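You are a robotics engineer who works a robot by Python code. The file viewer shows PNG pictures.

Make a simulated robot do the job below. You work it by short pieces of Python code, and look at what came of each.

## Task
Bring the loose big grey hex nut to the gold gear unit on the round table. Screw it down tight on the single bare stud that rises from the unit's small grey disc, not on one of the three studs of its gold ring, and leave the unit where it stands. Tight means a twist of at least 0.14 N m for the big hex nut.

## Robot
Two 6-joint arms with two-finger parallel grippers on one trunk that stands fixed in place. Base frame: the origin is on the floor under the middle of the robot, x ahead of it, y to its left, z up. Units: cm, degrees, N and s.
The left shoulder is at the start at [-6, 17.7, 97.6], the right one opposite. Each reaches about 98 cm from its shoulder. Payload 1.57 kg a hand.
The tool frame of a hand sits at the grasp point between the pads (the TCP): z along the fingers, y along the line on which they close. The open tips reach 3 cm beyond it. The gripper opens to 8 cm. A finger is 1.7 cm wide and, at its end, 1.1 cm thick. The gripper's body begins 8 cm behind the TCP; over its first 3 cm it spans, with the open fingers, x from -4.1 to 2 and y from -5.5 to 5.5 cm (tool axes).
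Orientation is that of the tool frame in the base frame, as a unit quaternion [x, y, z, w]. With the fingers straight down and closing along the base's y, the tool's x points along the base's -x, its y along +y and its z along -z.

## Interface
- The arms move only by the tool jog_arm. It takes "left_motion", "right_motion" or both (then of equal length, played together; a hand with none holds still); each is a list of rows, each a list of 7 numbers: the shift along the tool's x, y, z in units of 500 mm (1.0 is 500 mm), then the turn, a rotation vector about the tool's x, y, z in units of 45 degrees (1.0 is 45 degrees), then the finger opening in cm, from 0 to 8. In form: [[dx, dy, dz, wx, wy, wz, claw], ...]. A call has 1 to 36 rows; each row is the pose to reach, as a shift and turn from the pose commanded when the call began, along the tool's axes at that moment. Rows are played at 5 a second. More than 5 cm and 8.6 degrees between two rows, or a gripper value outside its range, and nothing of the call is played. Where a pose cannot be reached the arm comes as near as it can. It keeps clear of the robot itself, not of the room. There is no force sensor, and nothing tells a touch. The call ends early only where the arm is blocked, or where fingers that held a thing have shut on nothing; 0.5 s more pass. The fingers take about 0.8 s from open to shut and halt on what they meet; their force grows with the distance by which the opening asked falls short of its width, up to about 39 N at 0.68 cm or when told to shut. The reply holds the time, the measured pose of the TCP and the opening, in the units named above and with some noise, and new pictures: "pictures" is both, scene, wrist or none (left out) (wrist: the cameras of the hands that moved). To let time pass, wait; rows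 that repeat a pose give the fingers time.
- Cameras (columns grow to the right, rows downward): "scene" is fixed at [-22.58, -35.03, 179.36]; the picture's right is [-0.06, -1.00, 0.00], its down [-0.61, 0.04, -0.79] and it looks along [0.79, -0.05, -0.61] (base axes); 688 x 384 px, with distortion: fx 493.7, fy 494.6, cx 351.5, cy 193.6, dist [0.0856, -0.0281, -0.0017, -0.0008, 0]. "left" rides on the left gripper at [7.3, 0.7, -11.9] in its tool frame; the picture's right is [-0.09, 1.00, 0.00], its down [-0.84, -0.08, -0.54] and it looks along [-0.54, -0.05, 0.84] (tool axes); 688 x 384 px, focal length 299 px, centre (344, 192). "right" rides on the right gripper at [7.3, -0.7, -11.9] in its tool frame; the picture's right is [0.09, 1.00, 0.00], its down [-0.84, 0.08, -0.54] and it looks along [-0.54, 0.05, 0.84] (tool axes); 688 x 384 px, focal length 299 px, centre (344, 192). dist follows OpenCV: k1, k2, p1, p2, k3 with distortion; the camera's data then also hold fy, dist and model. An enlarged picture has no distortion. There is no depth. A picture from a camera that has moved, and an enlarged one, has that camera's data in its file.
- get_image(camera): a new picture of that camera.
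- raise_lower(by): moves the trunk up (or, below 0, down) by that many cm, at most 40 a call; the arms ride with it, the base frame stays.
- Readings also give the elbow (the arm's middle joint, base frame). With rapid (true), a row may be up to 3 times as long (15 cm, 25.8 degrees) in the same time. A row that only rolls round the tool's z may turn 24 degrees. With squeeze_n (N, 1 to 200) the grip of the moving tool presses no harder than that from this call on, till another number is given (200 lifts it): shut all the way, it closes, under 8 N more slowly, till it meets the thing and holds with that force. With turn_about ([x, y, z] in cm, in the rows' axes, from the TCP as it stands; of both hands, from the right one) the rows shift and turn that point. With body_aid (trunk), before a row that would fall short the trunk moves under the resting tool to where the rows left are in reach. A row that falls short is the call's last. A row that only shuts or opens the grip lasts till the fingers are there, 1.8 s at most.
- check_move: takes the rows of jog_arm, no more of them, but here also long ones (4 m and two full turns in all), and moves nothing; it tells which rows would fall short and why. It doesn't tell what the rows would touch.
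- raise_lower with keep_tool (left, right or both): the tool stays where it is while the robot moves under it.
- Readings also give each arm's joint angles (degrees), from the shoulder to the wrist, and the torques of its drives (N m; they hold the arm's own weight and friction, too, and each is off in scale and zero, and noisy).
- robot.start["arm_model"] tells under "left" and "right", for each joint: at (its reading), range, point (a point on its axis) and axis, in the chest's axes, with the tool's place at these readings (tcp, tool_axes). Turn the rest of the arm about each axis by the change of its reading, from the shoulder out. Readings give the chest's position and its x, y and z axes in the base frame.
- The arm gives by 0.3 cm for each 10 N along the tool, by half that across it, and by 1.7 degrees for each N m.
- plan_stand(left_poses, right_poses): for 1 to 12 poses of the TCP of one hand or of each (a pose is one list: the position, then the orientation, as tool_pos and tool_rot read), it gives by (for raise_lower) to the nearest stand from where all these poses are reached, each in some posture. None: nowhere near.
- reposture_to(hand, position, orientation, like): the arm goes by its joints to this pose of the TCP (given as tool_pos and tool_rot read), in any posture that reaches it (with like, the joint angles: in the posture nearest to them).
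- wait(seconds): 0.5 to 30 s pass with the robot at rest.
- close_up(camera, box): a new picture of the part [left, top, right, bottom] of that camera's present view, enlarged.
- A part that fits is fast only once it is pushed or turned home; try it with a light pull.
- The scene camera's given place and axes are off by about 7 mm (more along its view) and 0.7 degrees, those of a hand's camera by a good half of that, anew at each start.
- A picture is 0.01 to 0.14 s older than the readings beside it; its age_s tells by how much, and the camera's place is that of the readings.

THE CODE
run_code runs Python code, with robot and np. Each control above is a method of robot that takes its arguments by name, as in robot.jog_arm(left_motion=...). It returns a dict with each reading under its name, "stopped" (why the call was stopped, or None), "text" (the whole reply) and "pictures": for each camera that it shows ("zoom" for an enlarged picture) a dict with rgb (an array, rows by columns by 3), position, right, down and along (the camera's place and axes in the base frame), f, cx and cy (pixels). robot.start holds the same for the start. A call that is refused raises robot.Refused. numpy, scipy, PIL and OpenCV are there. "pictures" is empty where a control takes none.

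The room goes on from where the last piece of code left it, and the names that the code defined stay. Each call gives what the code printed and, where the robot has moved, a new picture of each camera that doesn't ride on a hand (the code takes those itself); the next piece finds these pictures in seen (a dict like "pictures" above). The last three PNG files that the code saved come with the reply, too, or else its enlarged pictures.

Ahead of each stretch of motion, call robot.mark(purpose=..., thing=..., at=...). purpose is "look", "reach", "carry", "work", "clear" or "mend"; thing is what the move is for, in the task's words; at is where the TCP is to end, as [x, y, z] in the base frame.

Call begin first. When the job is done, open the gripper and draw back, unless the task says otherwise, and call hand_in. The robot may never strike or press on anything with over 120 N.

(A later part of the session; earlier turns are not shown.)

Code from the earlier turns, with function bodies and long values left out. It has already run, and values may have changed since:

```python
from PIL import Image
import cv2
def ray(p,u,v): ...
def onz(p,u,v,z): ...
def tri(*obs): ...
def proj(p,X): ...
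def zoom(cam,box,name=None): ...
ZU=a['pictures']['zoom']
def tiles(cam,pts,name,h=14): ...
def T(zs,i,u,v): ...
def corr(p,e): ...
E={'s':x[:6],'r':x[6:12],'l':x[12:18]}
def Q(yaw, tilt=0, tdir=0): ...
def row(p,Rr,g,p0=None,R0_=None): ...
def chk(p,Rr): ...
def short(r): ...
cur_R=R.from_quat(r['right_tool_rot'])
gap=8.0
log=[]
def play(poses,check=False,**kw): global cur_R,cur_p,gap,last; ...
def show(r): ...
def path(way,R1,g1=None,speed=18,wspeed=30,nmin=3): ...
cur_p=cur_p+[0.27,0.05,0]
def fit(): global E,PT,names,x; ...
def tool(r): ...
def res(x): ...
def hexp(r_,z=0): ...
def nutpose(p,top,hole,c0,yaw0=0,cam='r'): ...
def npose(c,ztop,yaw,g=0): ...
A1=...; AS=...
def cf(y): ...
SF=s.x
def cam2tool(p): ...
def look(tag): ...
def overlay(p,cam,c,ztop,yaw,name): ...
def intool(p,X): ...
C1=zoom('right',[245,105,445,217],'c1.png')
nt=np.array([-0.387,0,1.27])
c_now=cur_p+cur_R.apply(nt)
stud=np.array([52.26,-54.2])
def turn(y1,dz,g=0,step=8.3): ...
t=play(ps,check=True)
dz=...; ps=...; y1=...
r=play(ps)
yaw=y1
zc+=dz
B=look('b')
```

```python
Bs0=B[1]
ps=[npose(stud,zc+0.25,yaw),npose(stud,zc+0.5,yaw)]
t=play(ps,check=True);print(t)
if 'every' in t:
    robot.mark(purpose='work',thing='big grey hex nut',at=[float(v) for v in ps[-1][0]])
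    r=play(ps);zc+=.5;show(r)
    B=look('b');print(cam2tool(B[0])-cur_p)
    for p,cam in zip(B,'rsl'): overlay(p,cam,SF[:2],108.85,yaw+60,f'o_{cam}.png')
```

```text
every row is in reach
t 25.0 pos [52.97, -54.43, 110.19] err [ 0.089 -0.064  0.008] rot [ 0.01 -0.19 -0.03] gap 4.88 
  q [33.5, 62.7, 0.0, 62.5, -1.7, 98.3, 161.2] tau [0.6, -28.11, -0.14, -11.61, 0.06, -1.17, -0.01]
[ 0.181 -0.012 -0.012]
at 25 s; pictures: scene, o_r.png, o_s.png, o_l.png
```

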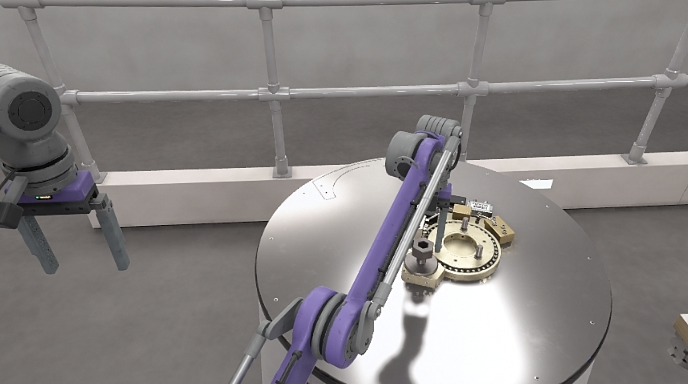

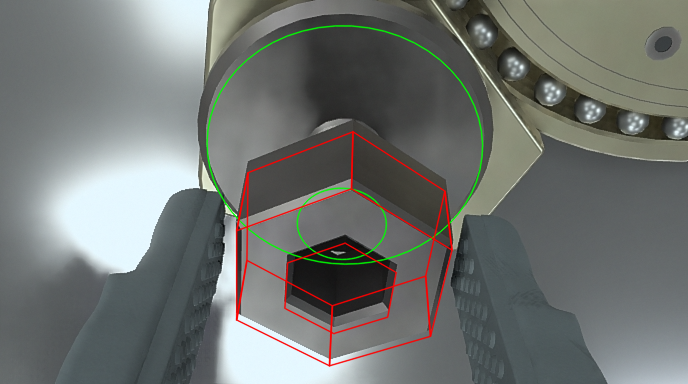

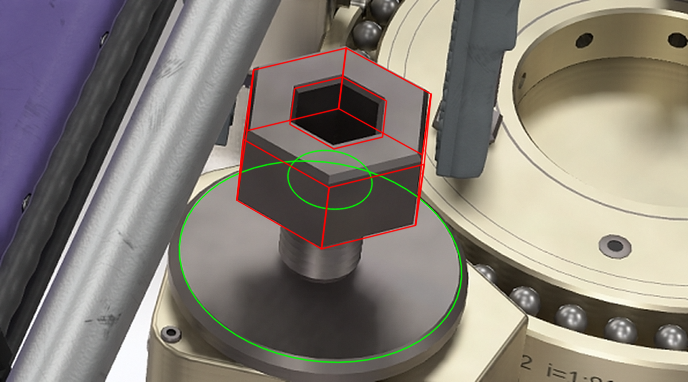

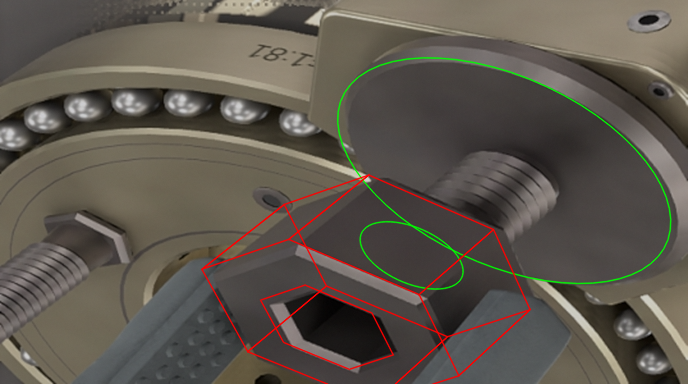

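```python
print(last['text'])
Image.fromarray(np.vstack([Bs0['rgb'],B[1]['rgb']])).save('cmp.png')
def shift(a_,b_,box,m=14):
    l,t,r_,bt=box;ga=cv2.cvtColor(a_,cv2.COLOR_RGB2GRAY);gb=cv2.cvtColor(b_,cv2.COLOR_RGB2GRAY)
    gb=cv2.copyMakeBorder(gb,m,m,m,m,cv2.BORDER_REPLICATE)
    c_=cv2.matchTemplate(gb[t:bt+2*m,l:r_+2*m],ga[t:bt,l:r_],cv2.TM_CCOEFF_NORMED)
    c_=cv2.resize(c_,None,fx=10,fy=10,interpolation=cv2.INTER_CUBIC);_,mx,_,loc=cv2.minMaxLoc(c_)
    return np.round((np.array(loc)+.5)/10-.5-m,2),round(mx,2)
for n,bx in [('small',(150,315,195,355)),('ring',(590,225,640,270)),('rstud',(455,10,510,70)),('hole',(285,70,395,155)),('nutbottom',(280,215,380,260))]: print(n,shift(Bs0['rgb'],B[1]['rgb'],bx))
ZU2=zoom('scene',[390,185,530,300],'zu2.png')
for n,bx in [('front',(160,300,260,340)),('right',(440,120,520,180)),('ring',(310,240,350,265))]: print(n,shift(ZU['rgb'],ZU2['rgb'],bx))
C3=zoom('right',[245,105,445,217]);Image.fromarray(np.vstack([C1['rgb'],C3['rgb']])).save('c3.png')
```

```text
clock: 25.0
left_tool_pos: [28.82, -1.72, 132.72]
left_tool_rot: [0.0, 1.0, 0.0, 0.003]
left_finger_gap: 7.99
left_joint angles: [-35.6, -5.7, 0.0, 56.9, -2.4, 86.7, 35.7]
left_joint torques: [-0.49, -10.14, 0.35, -9.93, 0.05, 0.16, 0.0]
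left_elbow: [-2.3, 19.49, 139.1]
right_tool_pos: [52.97, -54.43, 110.19]
right_tool_rot: [0.986, -0.13, -0.102, -0.014]
right_finger_gap: 4.88
right_joint angles: [33.5, 62.7, 0.0, 62.5, -1.7, 98.3, 161.2]
right_joint torques: [0.6, -28.11, -0.14, -11.61, 0.06, -1.17, -0.01]
right_elbow: [24.9, -34.5, 119.27]
right joints allow a turn about the tool's z of: [0.0, 0.0]
trunk travel left (down, up): [-33.0, -0.3]
chest position: [-4.48, -0.06, 105.16]
chest axes: [[0.9981, 0.0, -0.0622], [0.0, 1.0, 0.0007], [0.0622, -0.0007, 0.9981]]
small (array([-0.85, -1.55]), 0.6)
ring (array([-0.65, -0.95]), 1.0)
rstud (array([ 1.15, -8.85]), 0.99)
hole (array([-0.65, -1.55]), 1.0)
nutbottom (array([-0.85, -1.55]), 1.0)
front (array([ 0.25, -0.25]), 0.92)
right (array([ 0.05, -0.05]), 0.98)
ring (array([ 0.05, -0.15]), 0.95)
at 25 s; pictures: cmp.png, zu2.png, c3.png
```

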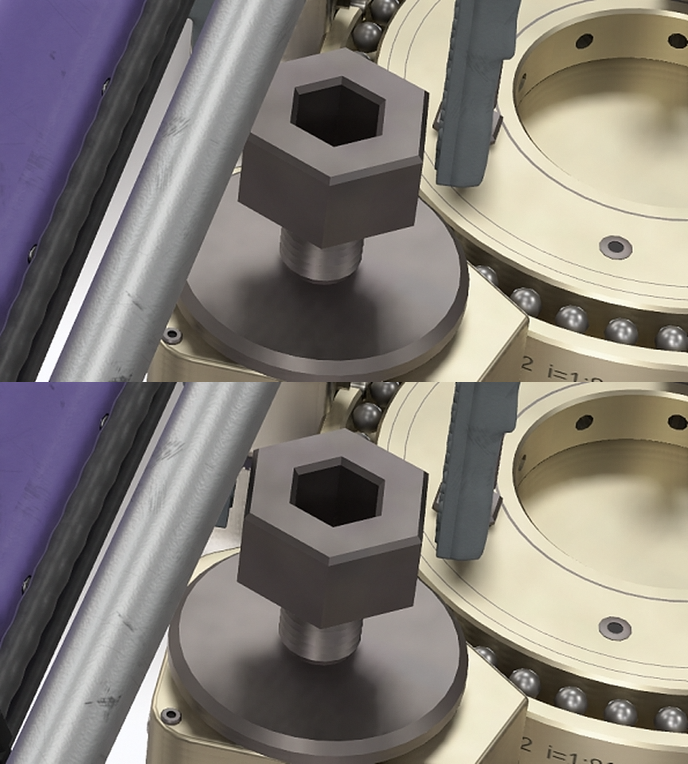

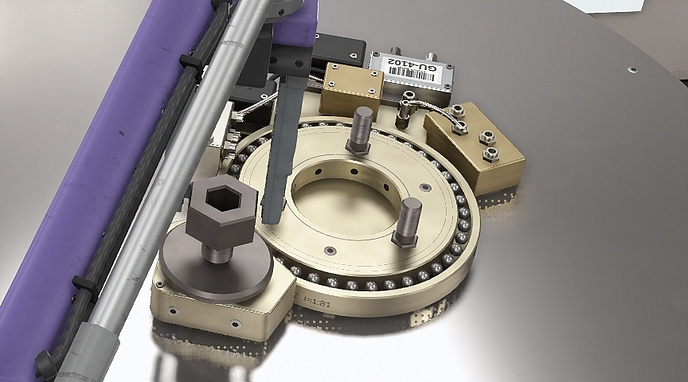

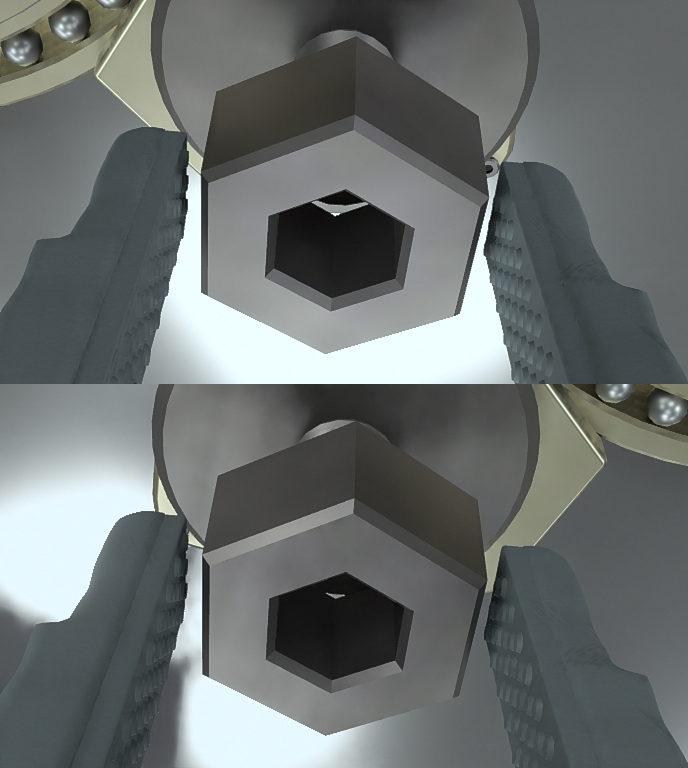

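```python
print('ring stud',tri((corr(AS,E['s']),410,112),(corr(A1,E['r']),233,78)))
ztop=108.85;HG=1.25
pc_=np.array([*stud,ztop+HG])
robot.mark(purpose='work',thing='big grey hex nut',at=[float(v) for v in pc_])
p0=cur_p.copy()
ps=[(p0,cur_R,6.8)]
for i in (1,2,3):
    y_=-195+7*i;ps.append((p0+(pc_-p0)*i/3,Q(y_,12-4*i,y_),6.8))
for y_ in np.linspace(-174,105,13)[1:]: ps.append((pc_,Q(y_),6.8))
t=play(ps,check=True);print(t)
```

```text
ring stud (array([ 57.939, -59.105, 105.841]), [0.09379050314817429, 0.09379050314817099])
right hand would fall short: row 11, 12, 13, 14, 15, 16 (row 11: joint 6 at its end (1 is at the shoulder); short by 0.1 cm and 164.0 degrees; another posture of the arm reaches the last pose; with body_aid the robot looks for a place from which the rows are in reach)
at 25 s; pictures: scene
```

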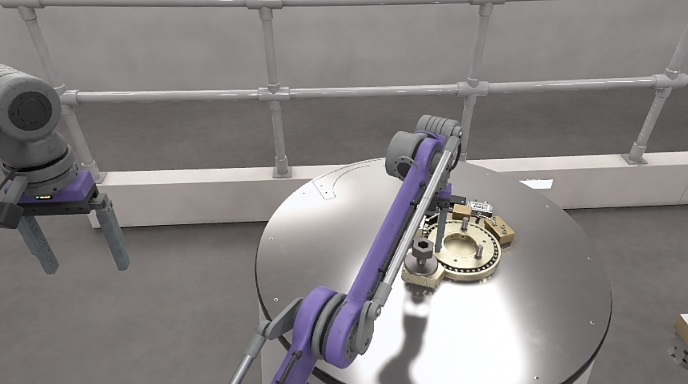

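```python
def mkrows(poses):
    rows=[];prev=np.zeros(3)
    for p,Rr,g in poses:
        w=np.array(row(p,Rr,g),float);v=w[3:6];n=np.linalg.norm(v)
        if n>1e-9:
            alt=v*(n-8)/n
            if np.linalg.norm(alt-prev)<np.linalg.norm(v-prev): v=alt
        w[3:6]=v;prev=v.copy();w[np.abs(w)<1e-9]=0;rows.append([float(q) for q in w])
    return rows
def play(poses,check=False,**kw):
    global cur_p,cur_R,gap,last
    rows=mkrows(poses)
    if check: return robot.check_move(right_motion=rows)['text']
    r=robot.jog_arm(right_motion=rows,**kw);last=r;log.append(r)
    cur_p,cur_R,gap=np.array(poses[-1][0],float),poses[-1][1],poses[-1][2]
    if r['stopped']: print('STOPPED',r['stopped'],r['text'])
    return r
t=play(ps,check=True);print(t)
if 'every' in t:
    r=play(ps[:4]);show(r)
    if not r['stopped']:
        r=play(ps[4:]);yaw=105;show(r);print(r['text'])
    B=look('b');print(cam2tool(B[0])-cur_p)
    for p,cam in zip(B,'rsl'): overlay(p,cam,SF[:2],108.85,yaw+60,f'o_{cam}.png')
```

```text
every row is in reach
t 27.5 pos [52.17, -54.25, 110.16] err [-0.09 -0.05  0.06] rot [-0.2  -0.47 -0.04] gap 6.78 
  q [35.1, 39.7, 0.0, 82.7, 2.1, 86.6, 138.9] tau [0.69, -20.53, -0.08, -9.3, -0.04, 0.02, -0.01]
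t 30.4 pos [52.21, -54.28, 110.21] err [-0.05 -0.08  0.11] rot [-0.05 -0.25  0.11] gap 6.78 
  q [35.2, 40.0, 0.0, 82.6, 2.2, 86.8, -140.3] tau [0.91, -20.57, -0.1, -9.86, 0.02, 0.08, -0.05]
clock: 30.4
left_tool_pos: [28.74, -1.72, 132.62]
left_tool_rot: [0.0, 1.0, 0.0, 0.003]
left_finger_gap: 7.99
left_joint angles: [-35.6, -5.8, 0.0, 57.1, -2.3, 86.7, 35.7]
left_joint torques: [-0.54, -9.19, 0.45, -10.24, 0.0, 0.07, -0.01]
left_elbow: [-2.09, 19.53, 139.24]
right_tool_pos: [52.21, -54.28, 110.21]
right_tool_rot: [0.794, -0.608, 0.002, -0.001]
right_finger_gap: 6.78
right_joint angles: [35.2, 40.0, 0.0, 82.6, 2.2, 86.8, -140.3]
right_joint torques: [0.91, -20.57, -0.1, -9.86, 0.02, 0.08, -0.05]
right_elbow: [18.17, -30.13, 130.09]
right joints allow a turn about the tool's z of: [310.0, -30.0]
trunk travel left (down, up): [-33.0, -0.3]
chest position: [-4.52, 0.11, 105.26]
chest axes: [[0.9981, 0.0, -0.0618], [0.0, 1.0, 0.0001], [0.0618, -0.0001, 0.9981]]
[-0.06  -0.074 -0.038]
at 30 s; pictures: scene, o_r.png, o_s.png, o_l.png
```

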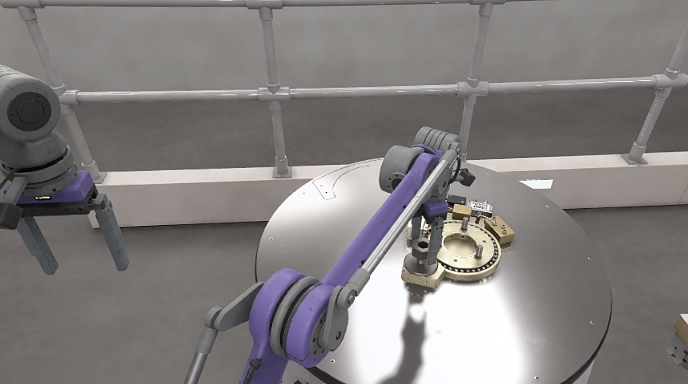

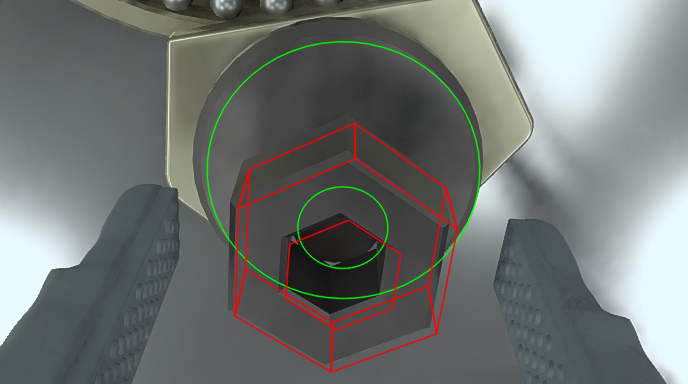

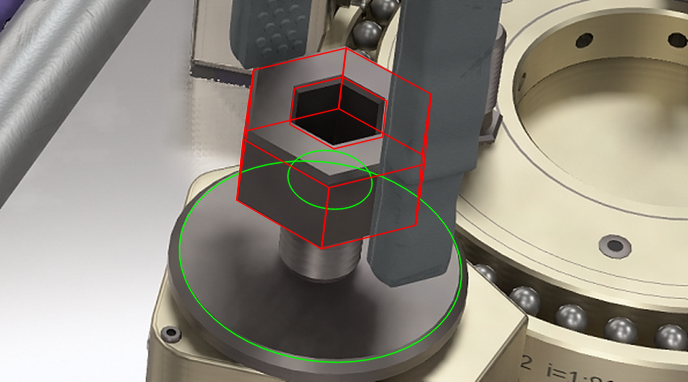

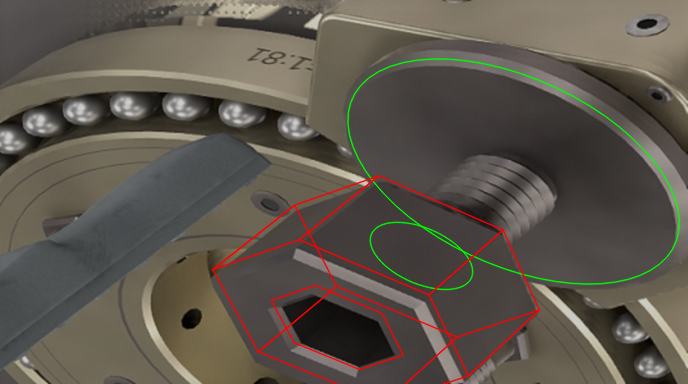

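```python
D1=zoom('right',[245,105,445,217])
im=D1['rgb'].astype(float);Image.fromarray(np.clip((im-15)*2.2,0,255).astype(np.uint8)).save('d1.png')
```

```text
at 30 s; pictures: d1.png
```

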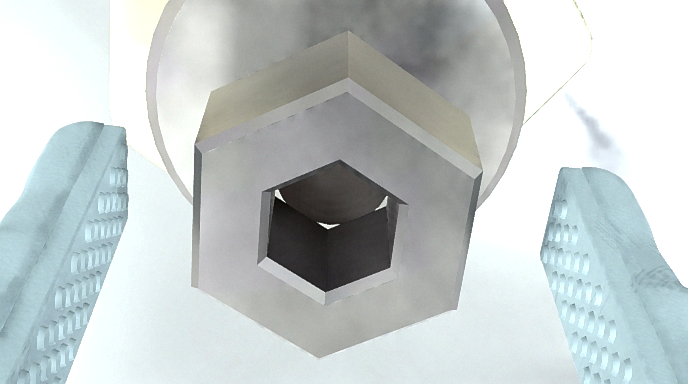

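```python
n4=nutpose(D1,[(474,179),(452,309),(319,358),(198,288),(202,153),(347,92)],[(408,204),(398,278),(325,305),(257,263),(261,191),(340,159)],[52.2,-54.2,108.8],165)
o=intool(D1,n4[:3]);print(o,cur_p+cur_R.apply(o))
```

```text
nut top [ 52.335 -54.162 108.778] tilt,yaw [ -0.252   0.512 165.241] rms 0.744546242523618
[-0.074 -0.159  1.284] [ 52.394 -54.087 108.816]
at 30 s; pictures: none, as the robot has not moved
```

```python
stud=np.array([52.38,-54.10]);zT=110.07;PITCH=0.25;total=255
def P_(z=None): return np.array([*stud,zT if z is None else z])
def stroke(y1=-195,sq=12,close=True):
    global zT,yaw,total
    d=yaw-y1;n=int(np.ceil(d/23.5));dz=PITCH*d/360
    ps=([(P_(),Q(yaw),5.6)] if close and np.linalg.norm(P_()-cur_p)>0.01 else [])+([(P_(),Q(yaw),0)] if close else [])
    ps+=[(P_(zT-dz*i/n),Q(yaw-d*i/n),0) for i in range(1,n+1)]
    robot.mark(purpose='work',thing='big grey hex nut',at=[float(v) for v in ps[-1][0]])
    r=play(ps,squeeze_n=sq);zT-=dz;yaw=y1;total+=d;show(r);return r
def back(y1=105,g=6.6):
    global yaw
    d=y1-yaw;n=int(np.ceil(d/23.5));p0=cur_p.copy()
    ps=[(p0,Q(yaw),g)]+[(p0+(P_()-p0)*i/n,Q(yaw+d*i/n),g) for i in range(1,n+1)]
    robot.mark(purpose='work',thing='big grey hex nut',at=[float(v) for v in ps[-1][0]])
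    r=play(ps);yaw=y1;return r
def view():
    global B,D1
    B=look('b')
    overlay(B[1],'s',SF[:2],zT-1.22,yaw+60,'o_s.png');overlay(B[2],'l',SF[:2],zT-1.22,yaw+60,'o_l.png')
    D1=zoom('right',[245,105,445,217],'d1.png')
    Z=zoom('scene',[390,185,530,300])
    print('unit shift px',[shift(ZU['rgb'],Z['rgb'],bx) for bx in [(160,300,260,340),(440,120,520,180)]],'total',total,'zT',zT)
r=stroke();view()
```

```text
t 34.9 pos [52.26, -54.24, 109.93] err [-0.12  -0.14   0.068] rot [-0.01 -0.11 -0.29] gap 4.88 
  q [35.0, 40.1, 0.0, 82.8, 2.0, 86.9, 160.2] tau [-1.44, -21.24, -0.12, -9.61, 0.84, -0.22, 0.05]
unit shift px [(array([ 0.15, -0.25]), 0.92), (array([ 0.05, -0.05]), 0.98)] total 555 zT 109.86166666666666
at 35 s; pictures: scene, o_s.png, o_l.png, d1.png
```

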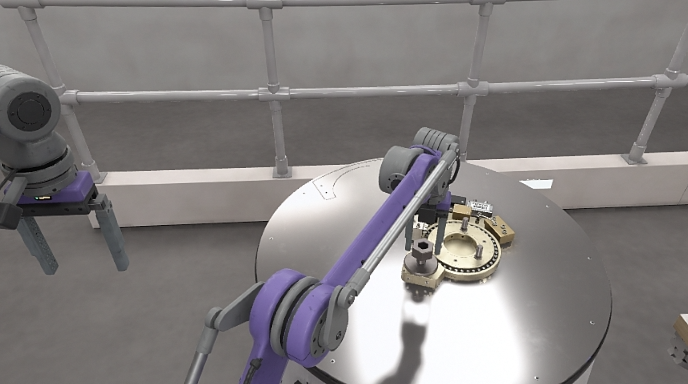

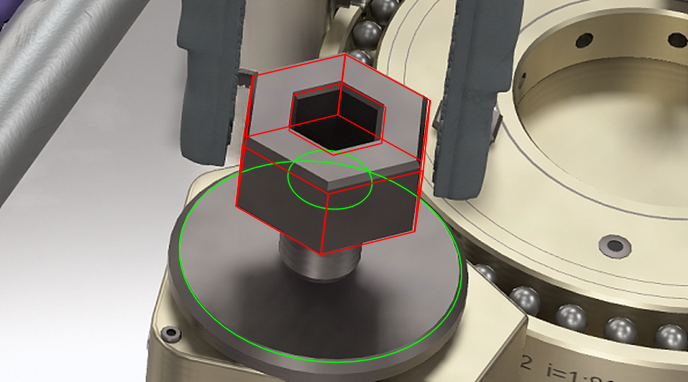

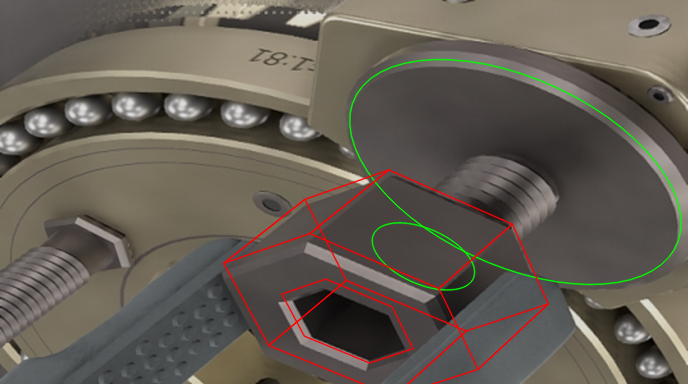

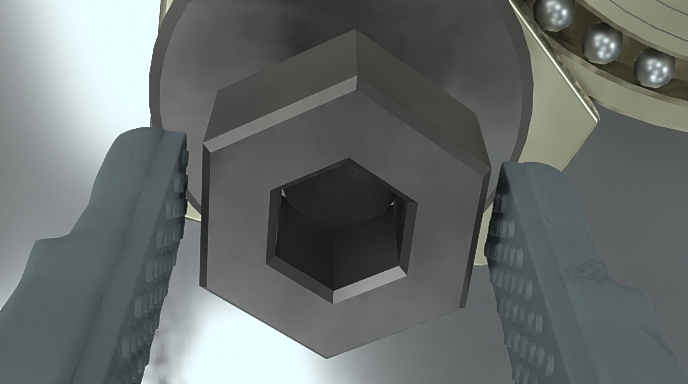

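```python
stud=np.array([52.35,-54.14])
Bprev=B[1]
r=back();show(r)
r=stroke(sq=6);view()
print(shift(Bprev['rgb'],B[1]['rgb'],(285,75,395,160)))
```

```text
t 38.4 pos [52.23, -54.24, 109.91] err [-0.12  -0.1    0.048] rot [ 0.25 -0.05  0.11] gap 6.58 
  q [35.2, 40.1, 0.0, 83.0, 2.3, 87.1, -140.5] tau [0.71, -20.76, -0.13, -9.77, 0.02, -0.01, -0.01]
t 43.3 pos [52.22, -54.18, 109.72] err [-0.13  -0.04   0.067] rot [-0.07 -0.57 -0.06] gap 4.87 
  q [35.1, 39.8, 0.0, 83.6, 2.2, 86.6, 159.9] tau [0.18, -20.92, -0.13, -9.31, 0.21, -0.18, -0.03]
unit shift px [(array([ 0.15, -0.25]), 0.91), (array([ 0.05, -0.05]), 0.98)] total 855 zT 109.65333333333334
(array([-0.65,  6.35]), 1.0)
at 43 s; pictures: scene, o_s.png, o_l.png, d1.png
```

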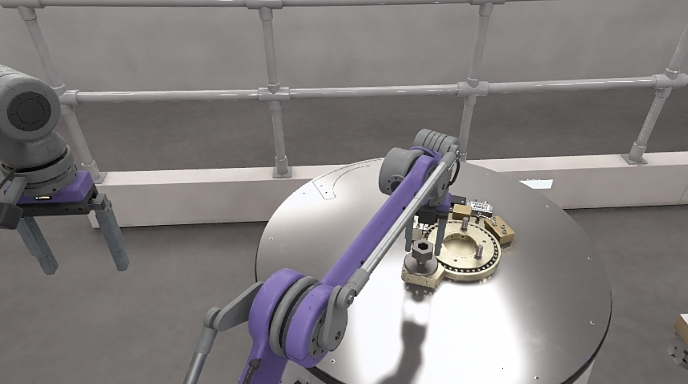

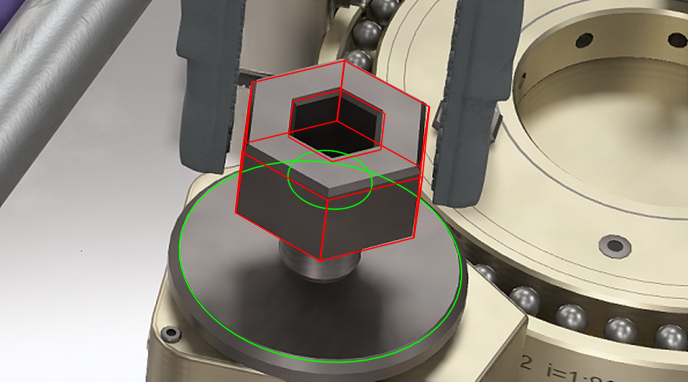

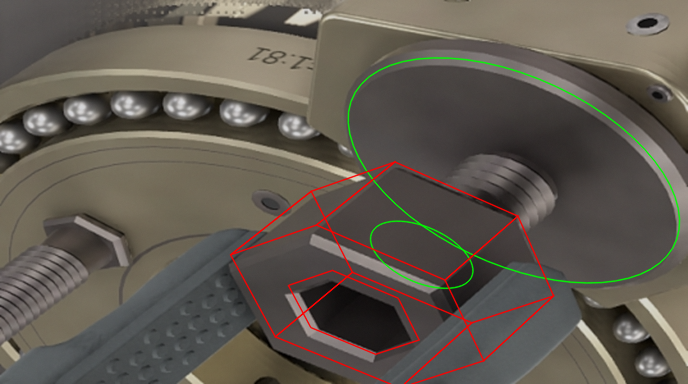

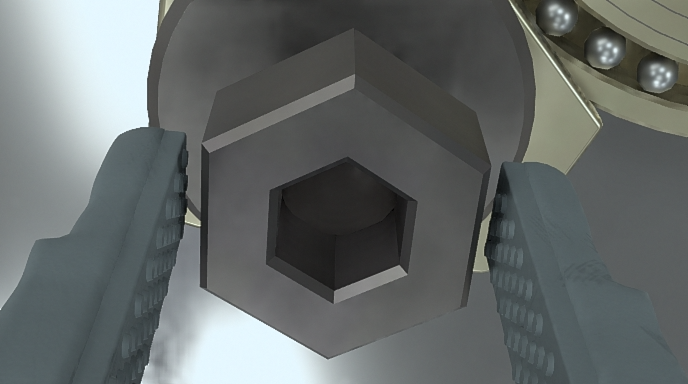

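```python
def holebox(p,z):
    u,v=proj(corr(p,E['s']),[SF[0],SF[1],z]);return (int(u-55),int(v-42),int(u+55),int(v+80))
def run(n):
    prev=zoom('scene',[392,232,456,276])
    for i in range(n):
        bx=holebox(prev,zT-1.22)
        r=back()
        if r['stopped']: return
        r=stroke(sq=6)
        now=zoom('scene',[392,232,456,276]);Z=zoom('scene',[390,185,530,300])
        s_,c_=shift(prev['rgb'],now['rgb'],bx);us=shift(ZU['rgb'],Z['rgb'],(440,120,520,180))[0];prev=now
        print('  nut',s_,c_,'unit',us,'zT',round(zT,2))
        if r['stopped'] or abs(r['right_joint torques'][6])>0.13 or abs(s_[1]-6.3)>0.8 or c_<0.93 or np.abs(us).max()>1.5 or abs(r['right_finger_gap']-4.88)>.08: print('halt');return
run(4);view()
```

```text
t 51.4 pos [52.37, -54.27, 109.5] err [ 0.02  -0.13   0.055] rot [-0.14 -0.21 -0.29] gap 4.87 
  q [35.1, 40.1, 0.0, 83.6, 2.2, 86.9, 160.2] tau [0.71, -21.14, -0.07, -9.45, 0.0, 0.02, 0.03]
  nut [-0.65  6.35] 0.98 unit [ 0.05 -0.05] zT 109.45
t 59.7 pos [52.38, -54.16, 109.33] err [ 0.03  -0.02   0.093] rot [-0.01 -0.11 -0.17] gap 4.87 
  q [35.0, 40.2, 0.0, 83.9, 1.9, 87.0, 160.2] tau [-0.45, -19.9, -0.12, -9.08, 0.29, -0.39, 0.03]
  nut [-0.65  6.25] 1.0 unit [ 0.05 -0.05] zT 109.24
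t 67.9 pos [52.3, -54.27, 109.16] err [-0.05  -0.13   0.132] rot [-0.06 -0.45 -0.06] gap 4.82 
  q [35.1, 40.0, 0.0, 84.4, 2.1, 86.8, 159.9] tau [0.44, -21.36, -0.13, -9.53, -0.01, 0.0, 0.02]
  nut [-0.55  6.15] 0.95 unit [ 0.05 -0.05] zT 109.03
t 76.2 pos [52.28, -54.27, 108.85] err [-0.07 -0.13  0.03] rot [-0.17 -0.44  0.18] gap 4.73 
  q [35.1, 39.9, 0.0, 84.9, 2.2, 86.7, 159.7] tau [0.69, -21.51, -0.13, -9.52, 0.09, 0.01, -0.02]
  nut [-0.65  5.55] 0.92 unit [ 0.05 -0.05] zT 108.82
halt
unit shift px [(array([ 0.35, -0.15]), 0.87), (array([ 0.05, -0.05]), 0.98)] total 2055 zT 108.82000000000002
at 76 s; pictures: scene, o_s.png, o_l.png, d1.png
```

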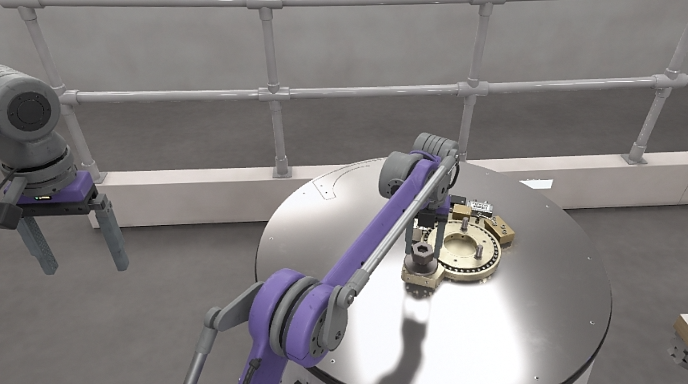

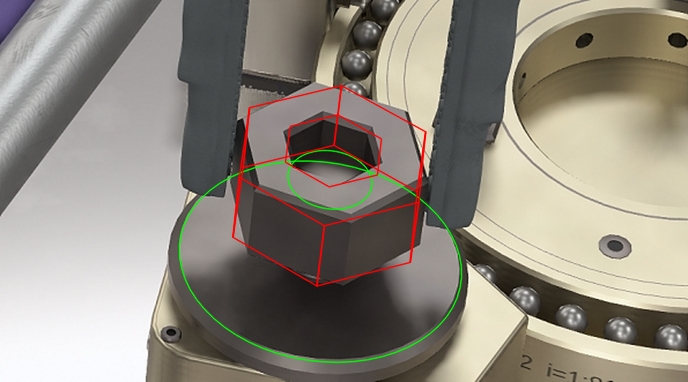

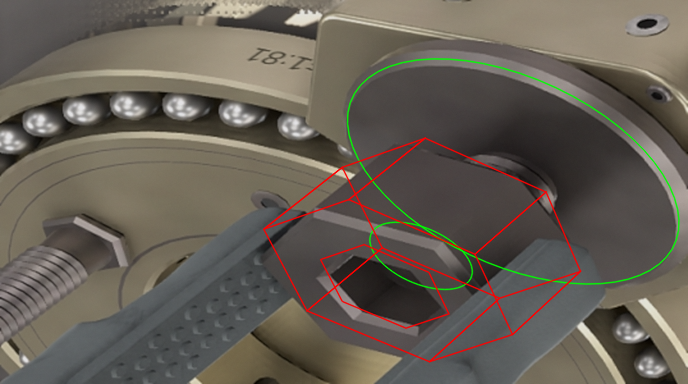

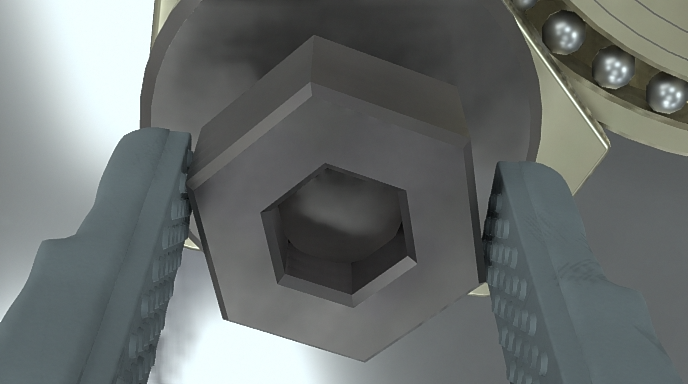

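```python
n5=nutpose(D1,[(463,147),(478,283),(365,361),(228,320),(196,189),(313,94)],[(407,190),(417,262),(354,307),(277,285),(260,212),(326,163)],[52.2,-54.2,107.6],-120)
o=intool(D1,n5[:3]);print(o,cur_p+cur_R.apply(o))
overlay(B[1],'s',SF[:2],107.62,np.degrees(n5[5]),'o_s.png')
```

```text
nut top [ 52.338 -54.245 107.437] tilt,yaw [   0.873    1.161 -119.668] rms 0.8482721138999721
[-0.122 -0.02   1.308] [ 52.238 -54.089 107.512]
at 76 s; pictures: o_s.png
```

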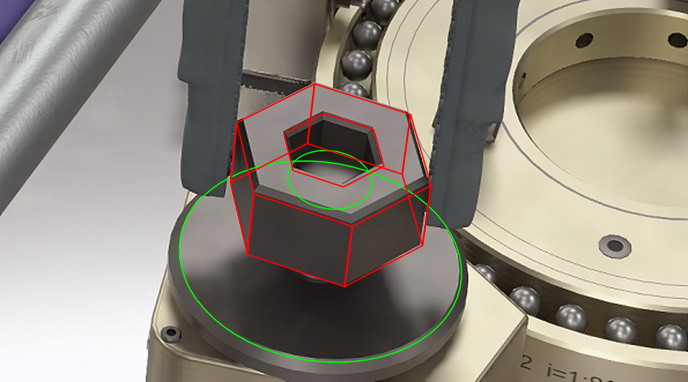

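```python
stud=np.array([52.33,-54.14]);total-=15;zT+=0.01
r=back(90);r=stroke(sq=6);view()
overlay(B[1],'s',SF[:2],zT-1.22,yaw+90,'o_s.png')
```

```text
t 84.3 pos [52.28, -54.22, 108.62] err [-0.05  -0.08  -0.012] rot [-0.13 -0.1  -0.06] gap 4.87 
  q [35.0, 40.0, 0.0, 85.2, 2.0, 87.0, 160.1] tau [0.02, -20.74, -0.13, -9.66, 0.03, -0.86, 0.04]
unit shift px [(array([ 0.35, -0.15]), 0.86), (array([ 0.05, -0.05]), 0.98)] total 2325 zT 108.63208333333336
at 84 s; pictures: scene, o_l.png, d1.png, o_s.png
```

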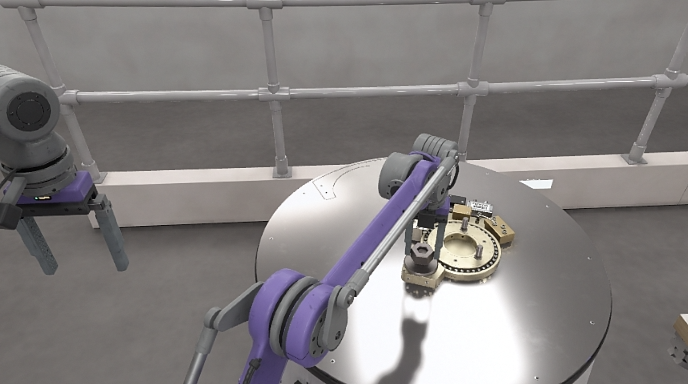

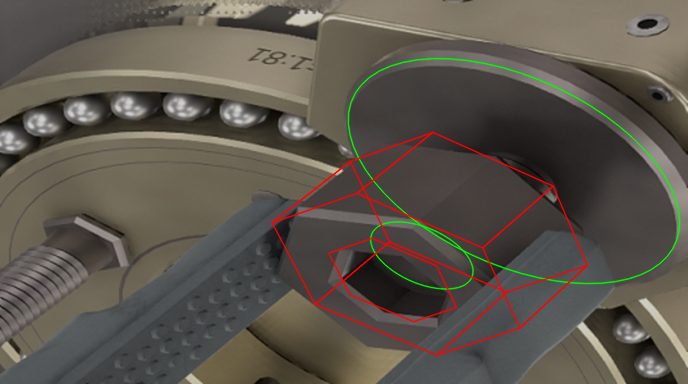

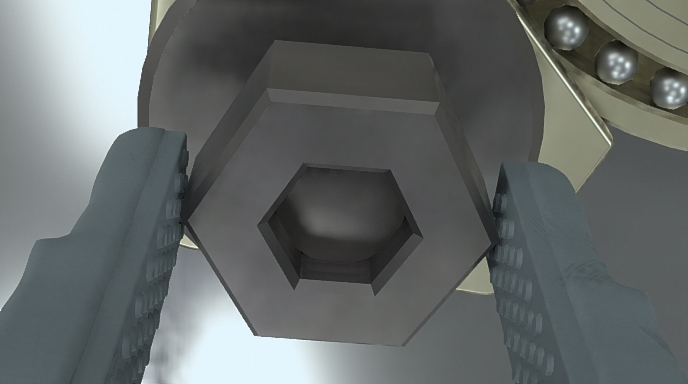

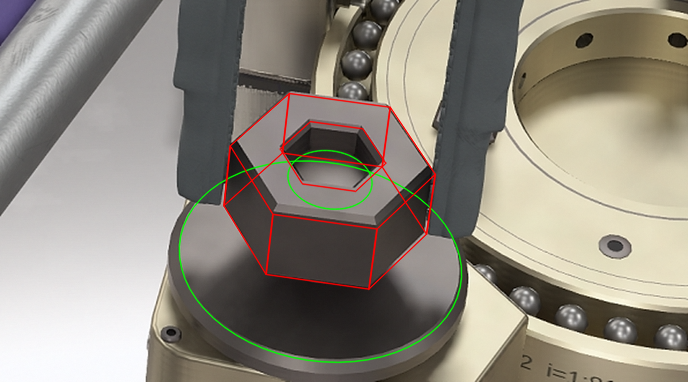

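```python
stud=np.array([52.35,-54.15])
def run(starts):
    for y0 in starts:
        r=back(y0)
        if r['stopped']: return
        r=stroke(-200,sq=6)
        Z=zoom('scene',[390,185,530,300]);us=shift(ZU['rgb'],Z['rgb'],(440,120,520,180))[0]
        print('  unit',us,'zT',round(zT,2))
        if r['stopped'] or abs(r['right_joint torques'][6])>0.11 or np.abs(us).max()>1.5 or abs(r['right_finger_gap']-4.73)>.06: print('halt');return
run([120,130,130]);view()
overlay(B[1],'s',SF[:2],zT-1.22,yaw+75,'o_s.png')
```

```text
t 93.1 pos [52.23, -54.13, 108.39] err [-0.12  0.02 -0.02] rot [-0.31 -0.41 -0.15] gap 4.73 
  q [35.0, 39.8, 0.0, 85.7, 2.1, 86.7, 165.1] tau [0.39, -20.87, -0.09, -9.74, 0.16, 0.05, 0.01]
  unit [ 0.05 -0.05] zT 108.41
t 102.0 pos [52.25, -54.23, 108.2] err [-0.1   -0.08   0.019] rot [-0.17 -0.32 -0.39] gap 4.71 
  q [35.0, 39.7, 0.0, 86.3, 2.0, 86.8, 165.3] tau [-0.96, -21.33, -0.08, -9.73, 0.5, 0.31, 0.01]
  unit [ 0.05 -0.05] zT 108.18
t 110.9 pos [52.43, -54.19, 107.98] err [ 0.08  -0.04   0.028] rot [ 0.19 -0.27 -0.04] gap 4.71 
  q [35.1, 40.0, 0.0, 86.5, 2.3, 86.9, 164.9] tau [0.44, -20.8, -0.1, -9.64, 0.12, 0.02, 0.01]
  unit [ 0.05 -0.05] zT 107.95
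unit shift px [(array([ 0.35, -0.15]), 0.85), (array([ 0.05, -0.05]), 0.98)] total 3305 zT 107.95152777777778
at 111 s; pictures: scene, o_l.png, d1.png, o_s.png
```

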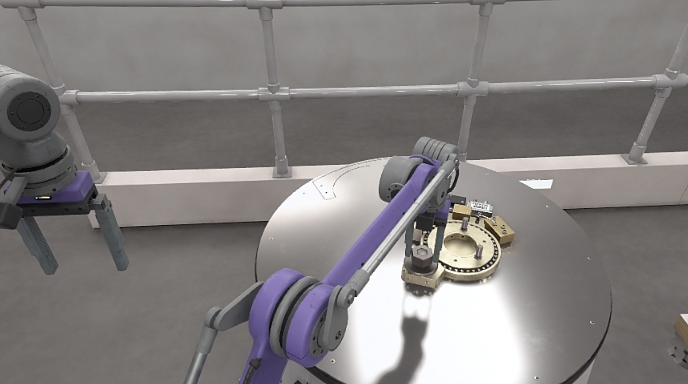

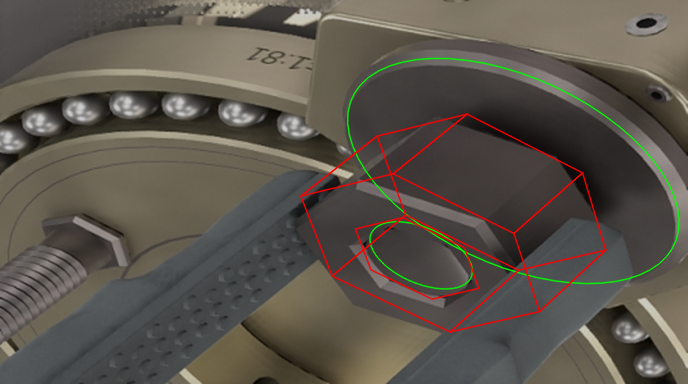

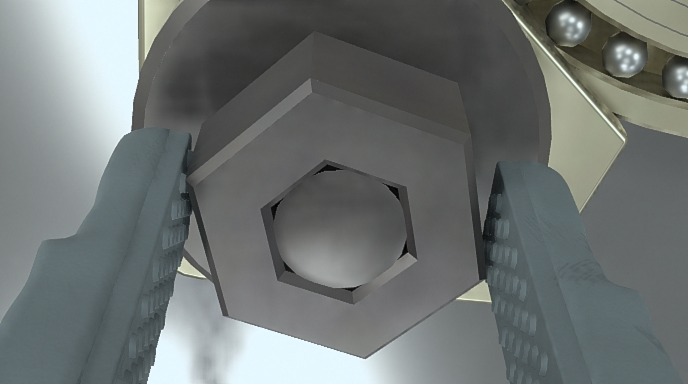

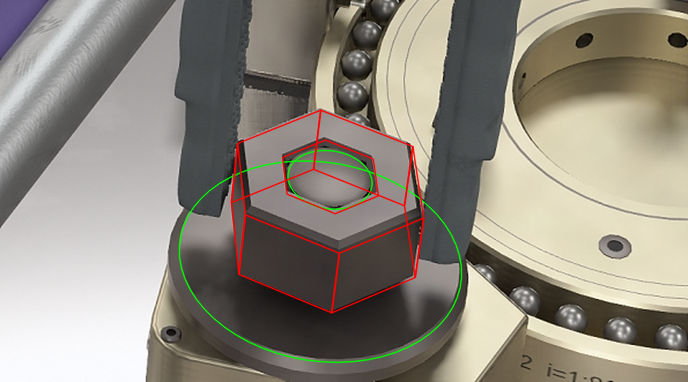

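```python
run([130]);view()
overlay(B[1],'s',SF[:2],zT-1.22,yaw+105,'o_s.png')
```

```text
t 120.1 pos [52.3, -54.19, 107.89] err [-0.05  -0.04   0.168] rot [ 0.07 -0.25 -0.15] gap 4.72 
  q [35.0, 39.9, 0.0, 86.9, 2.1, 86.9, 165.0] tau [0.6, -21.18, -0.1, -9.74, -0.22, -0.05, 0.03]
  unit [ 0.05 -0.05] zT 107.72
unit shift px [(array([ 0.35, -0.15]), 0.86), (array([ 0.05, -0.05]), 0.98)] total 3635 zT 107.72236111111111
at 120 s; pictures: scene, o_l.png, d1.png, o_s.png
```

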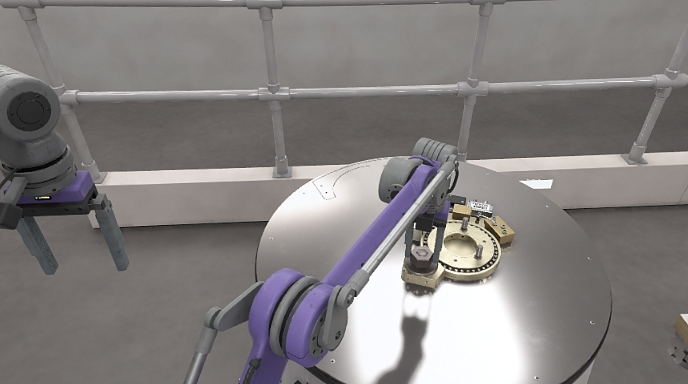

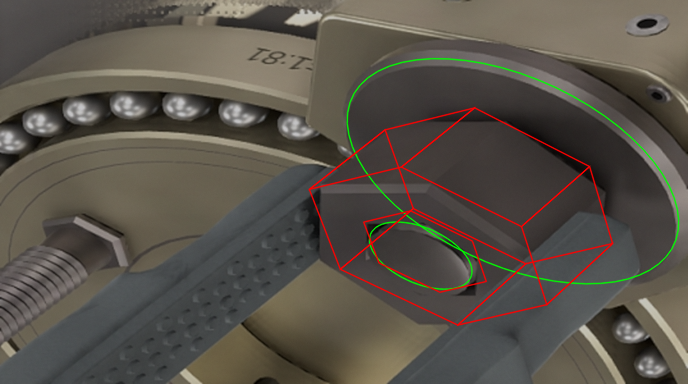

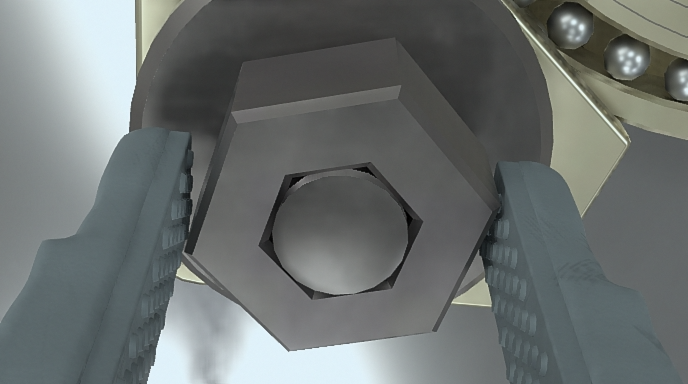

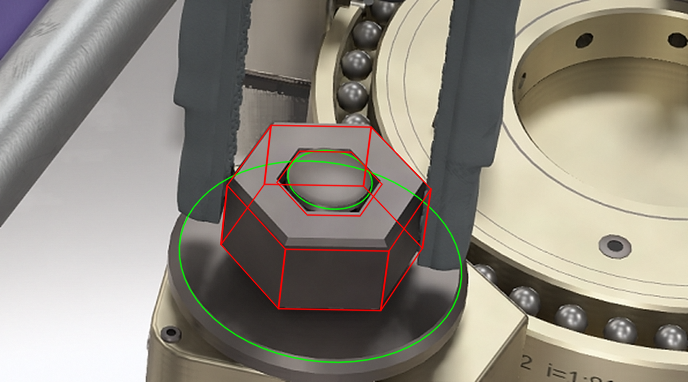

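```python
def careful(targets,sq=6,close=True):
    ref=None
    for y1 in targets:
        r=stroke(y1,sq=sq,close=close);close=False
        Z=zoom('scene',[390,185,530,300]);us=shift(ZU['rgb'],Z['rgb'],(300,280,460,320))[0]
        print('  yaw',yaw,'unit',us)
        if r['stopped'] or abs(r['right_joint torques'][6])>0.10 or np.abs(us).max()>1.5 or abs(r['right_finger_gap']-4.72)>.05: print('halt');return
r=back(130);careful([13,-57,-104,-151,-198]);view()
overlay(B[1],'s',SF[:2],zT-1.22,yaw+75,'o_s.png')
```

```text
t 127.1 pos [52.42, -54.17, 107.72] err [ 0.07  -0.02   0.079] rot [-0.2  -0.25  0.1 ] gap 4.71 
  q [35.0, 39.9, 0.0, 87.1, 2.0, 86.8, -48.2] tau [0.69, -20.88, -0.08, -9.7, -0.07, 0.04, -0.03]
  yaw 13 unit [-0.15 -0.25]
t 128.2 pos [52.42, -54.18, 107.68] err [ 0.07  -0.03   0.088] rot [-0.05 -0.1  -0.49] gap 4.71 
  q [34.9, 39.9, 0.0, 87.2, 1.9, 86.9, 22.4] tau [-0.6, -21.43, -0.17, -9.35, 0.45, 0.42, 0.03]
  yaw -57 unit [-0.15 -0.25]
t 128.9 pos [52.29, -54.27, 107.58] err [-0.06 -0.12  0.02] rot [ 0.23 -0.11 -0.06] gap 4.72 
  q [35.0, 40.1, 0.0, 87.1, 2.2, 87.0, 68.9] tau [0.52, -21.43, -0.09, -9.92, 0.1, 0.15, -0.03]
  yaw -104 unit [-0.15 -0.25]
t 129.7 pos [52.28, -54.26, 107.55] err [-0.07  -0.11   0.023] rot [-0.05 -0.25  0.07] gap 4.71 
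  q [35.0, 40.0, 0.0, 87.3, 2.1, 86.9, 115.9] tau [0.67, -21.27, -0.05, -9.68, 0.06, -0.02, -0.06]
  yaw -151 unit [-0.15 -0.25]
t 130.6 pos [52.37, -54.13, 107.57] err [0.02  0.02  0.075] rot [-0.2  -0.55  0.51] gap 4.76 
  q [35.1, 39.7, 0.0, 87.6, 2.2, 86.5, 162.4] tau [0.73, -21.57, -0.08, -9.41, 0.09, 0.11, 0.31]
  yaw -198 unit [-0.15 -0.25]
halt
unit shift px [(array([ 0.25, -0.15]), 0.85), (array([ 0.05, -0.05]), 0.98)] total 3963 zT 107.49458333333335
at 131 s; pictures: scene, o_l.png, d1.png, o_s.png
```

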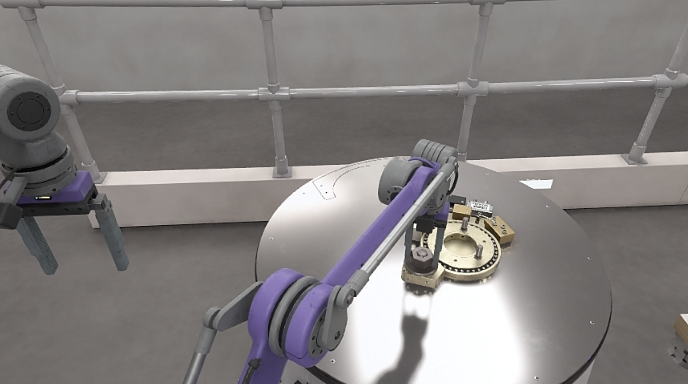

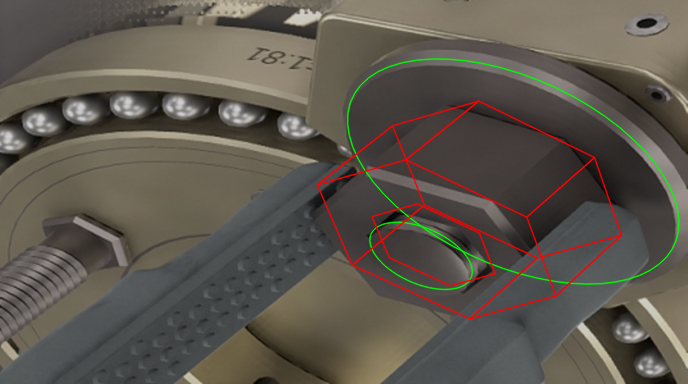

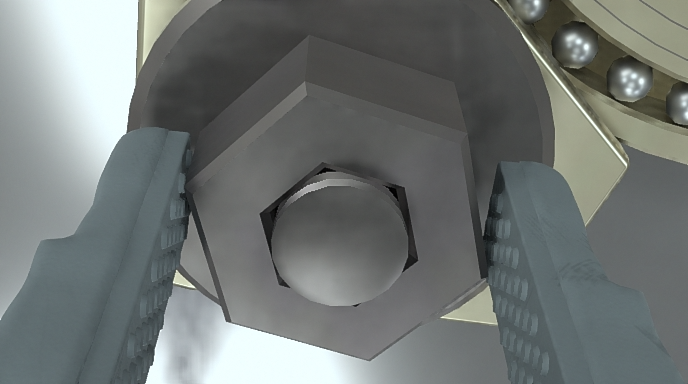

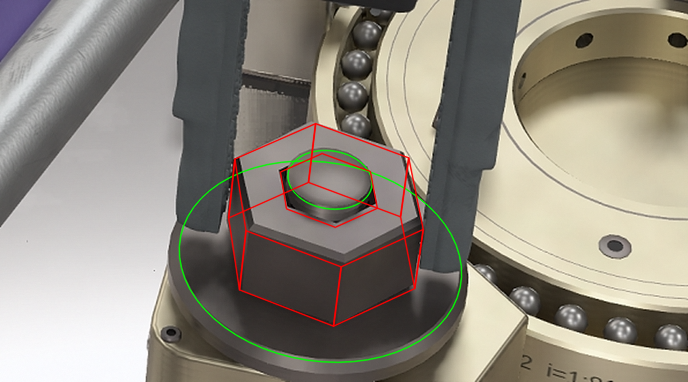

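```python
Bs1=B[1]
for i in range(2):
    r=robot.wait(seconds=0.5);show(r)
free=[l['right_joint torques'][6] for l in log[:-1]];print(np.mean(free),np.std(free))
now=zoom('scene',[392,232,456,276]);print(shift(Bs1['rgb'],now['rgb'],(310,235,370,330)),shift(Bs1['rgb'],now['rgb'],(590,225,640,270)))
```

```text
t 131.1 pos [52.37, -54.13, 107.57] err [0.02  0.02  0.075] rot [-0.2  -0.55  0.39] gap 4.75 
  q [35.0, 39.7, 0.0, 87.5, 2.2, 86.5, 162.5] tau [0.77, -21.06, -0.12, -9.55, 0.0, 0.01, 0.22]
t 131.6 pos [52.37, -54.13, 107.57] err [0.02  0.02  0.075] rot [-0.2  -0.55  0.39] gap 4.75 
  q [35.1, 39.7, 0.0, 87.5, 2.2, 86.5, 162.5] tau [0.83, -21.11, -0.14, -9.62, -0.01, 0.02, 0.21]
-0.0028947368421052624 0.030427471550077044
(array([ 0.05, -0.05]), 1.0) (array([-0.05, -0.05]), 1.0)
at 132 s; pictures: scene, 406_zoom.png
```

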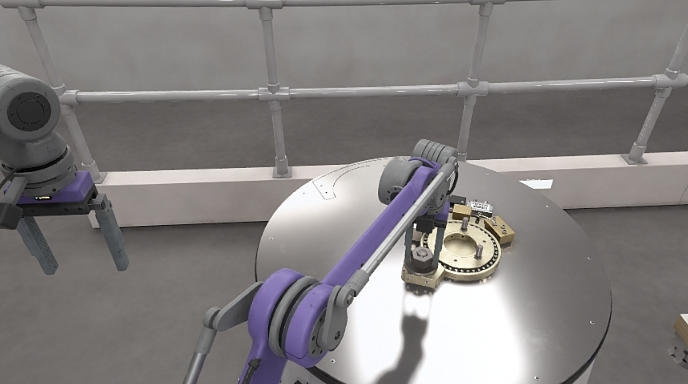

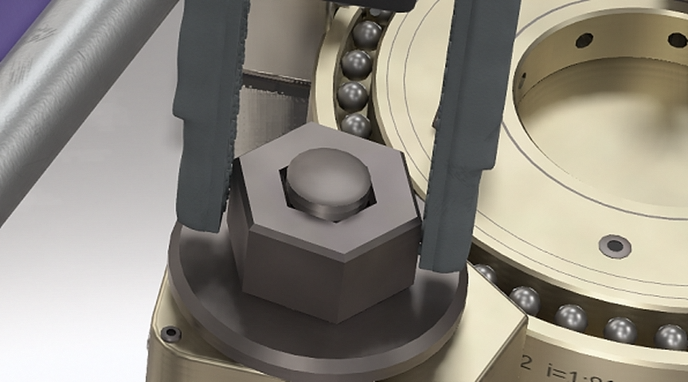

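```python
end=np.array([46,-49.5,121.])
p0=cur_p.copy();gap=7
ps=[(p0,cur_R,7)]+path([p0+[-.1,.1,4.5],end],cur_R,7,speed=11)
t=play(ps,check=True);print(t,[p[0].round(1) for p in ps])
if 'every' in t:
    robot.mark(purpose='clear',thing='big grey hex nut',at=[float(v) for v in end])
    r=play(ps);show(r)
    fin=zoom('scene',[392,232,456,276],'f1.png');Z=zoom('scene',[390,185,530,300],'f2.png');zoom('left',[0,200,110,262],'f3.png')
    print(shift(now['rgb'],fin['rgb'],(310,235,370,330)),[shift(ZU['rgb'],Z['rgb'],bx) for bx in [(160,300,260,340),(440,120,520,180),(300,280,460,320)]])
```

```text
every row is in reach [array([ 52.4, -54.2, 107.5]), array([ 52.4, -54.2, 108.6]), array([ 52.4, -54.2, 110.6]), array([ 52.1, -53.9, 112.9]), array([ 51.1, -53.2, 115.2]), array([ 49.7, -52.2, 117.2]), array([ 48.1, -51. , 119. ]), array([ 46.8, -50.1, 120.3]), array([ 46. , -49.5, 121. ])]
t 134.7 pos [46.01, -49.36, 120.91] err [ 0.01  0.14 -0.09] rot [-0.2  -0.55 -0.06] gap 6.96 
  q [35.3, 25.7, 0.0, 71.9, 2.3, 86.6, 162.7] tau [0.28, -17.1, -0.1, -9.4, -0.06, -0.03, 0.02]
(array([-0.05,  0.05]), 1.0) [(array([-0.55, -0.55]), 0.94), (array([ 0.05, -0.05]), 0.98), (array([-0.15, -0.25]), 0.98)]
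at 135 s; pictures: scene, f1.png, f2.png, f3.png
```

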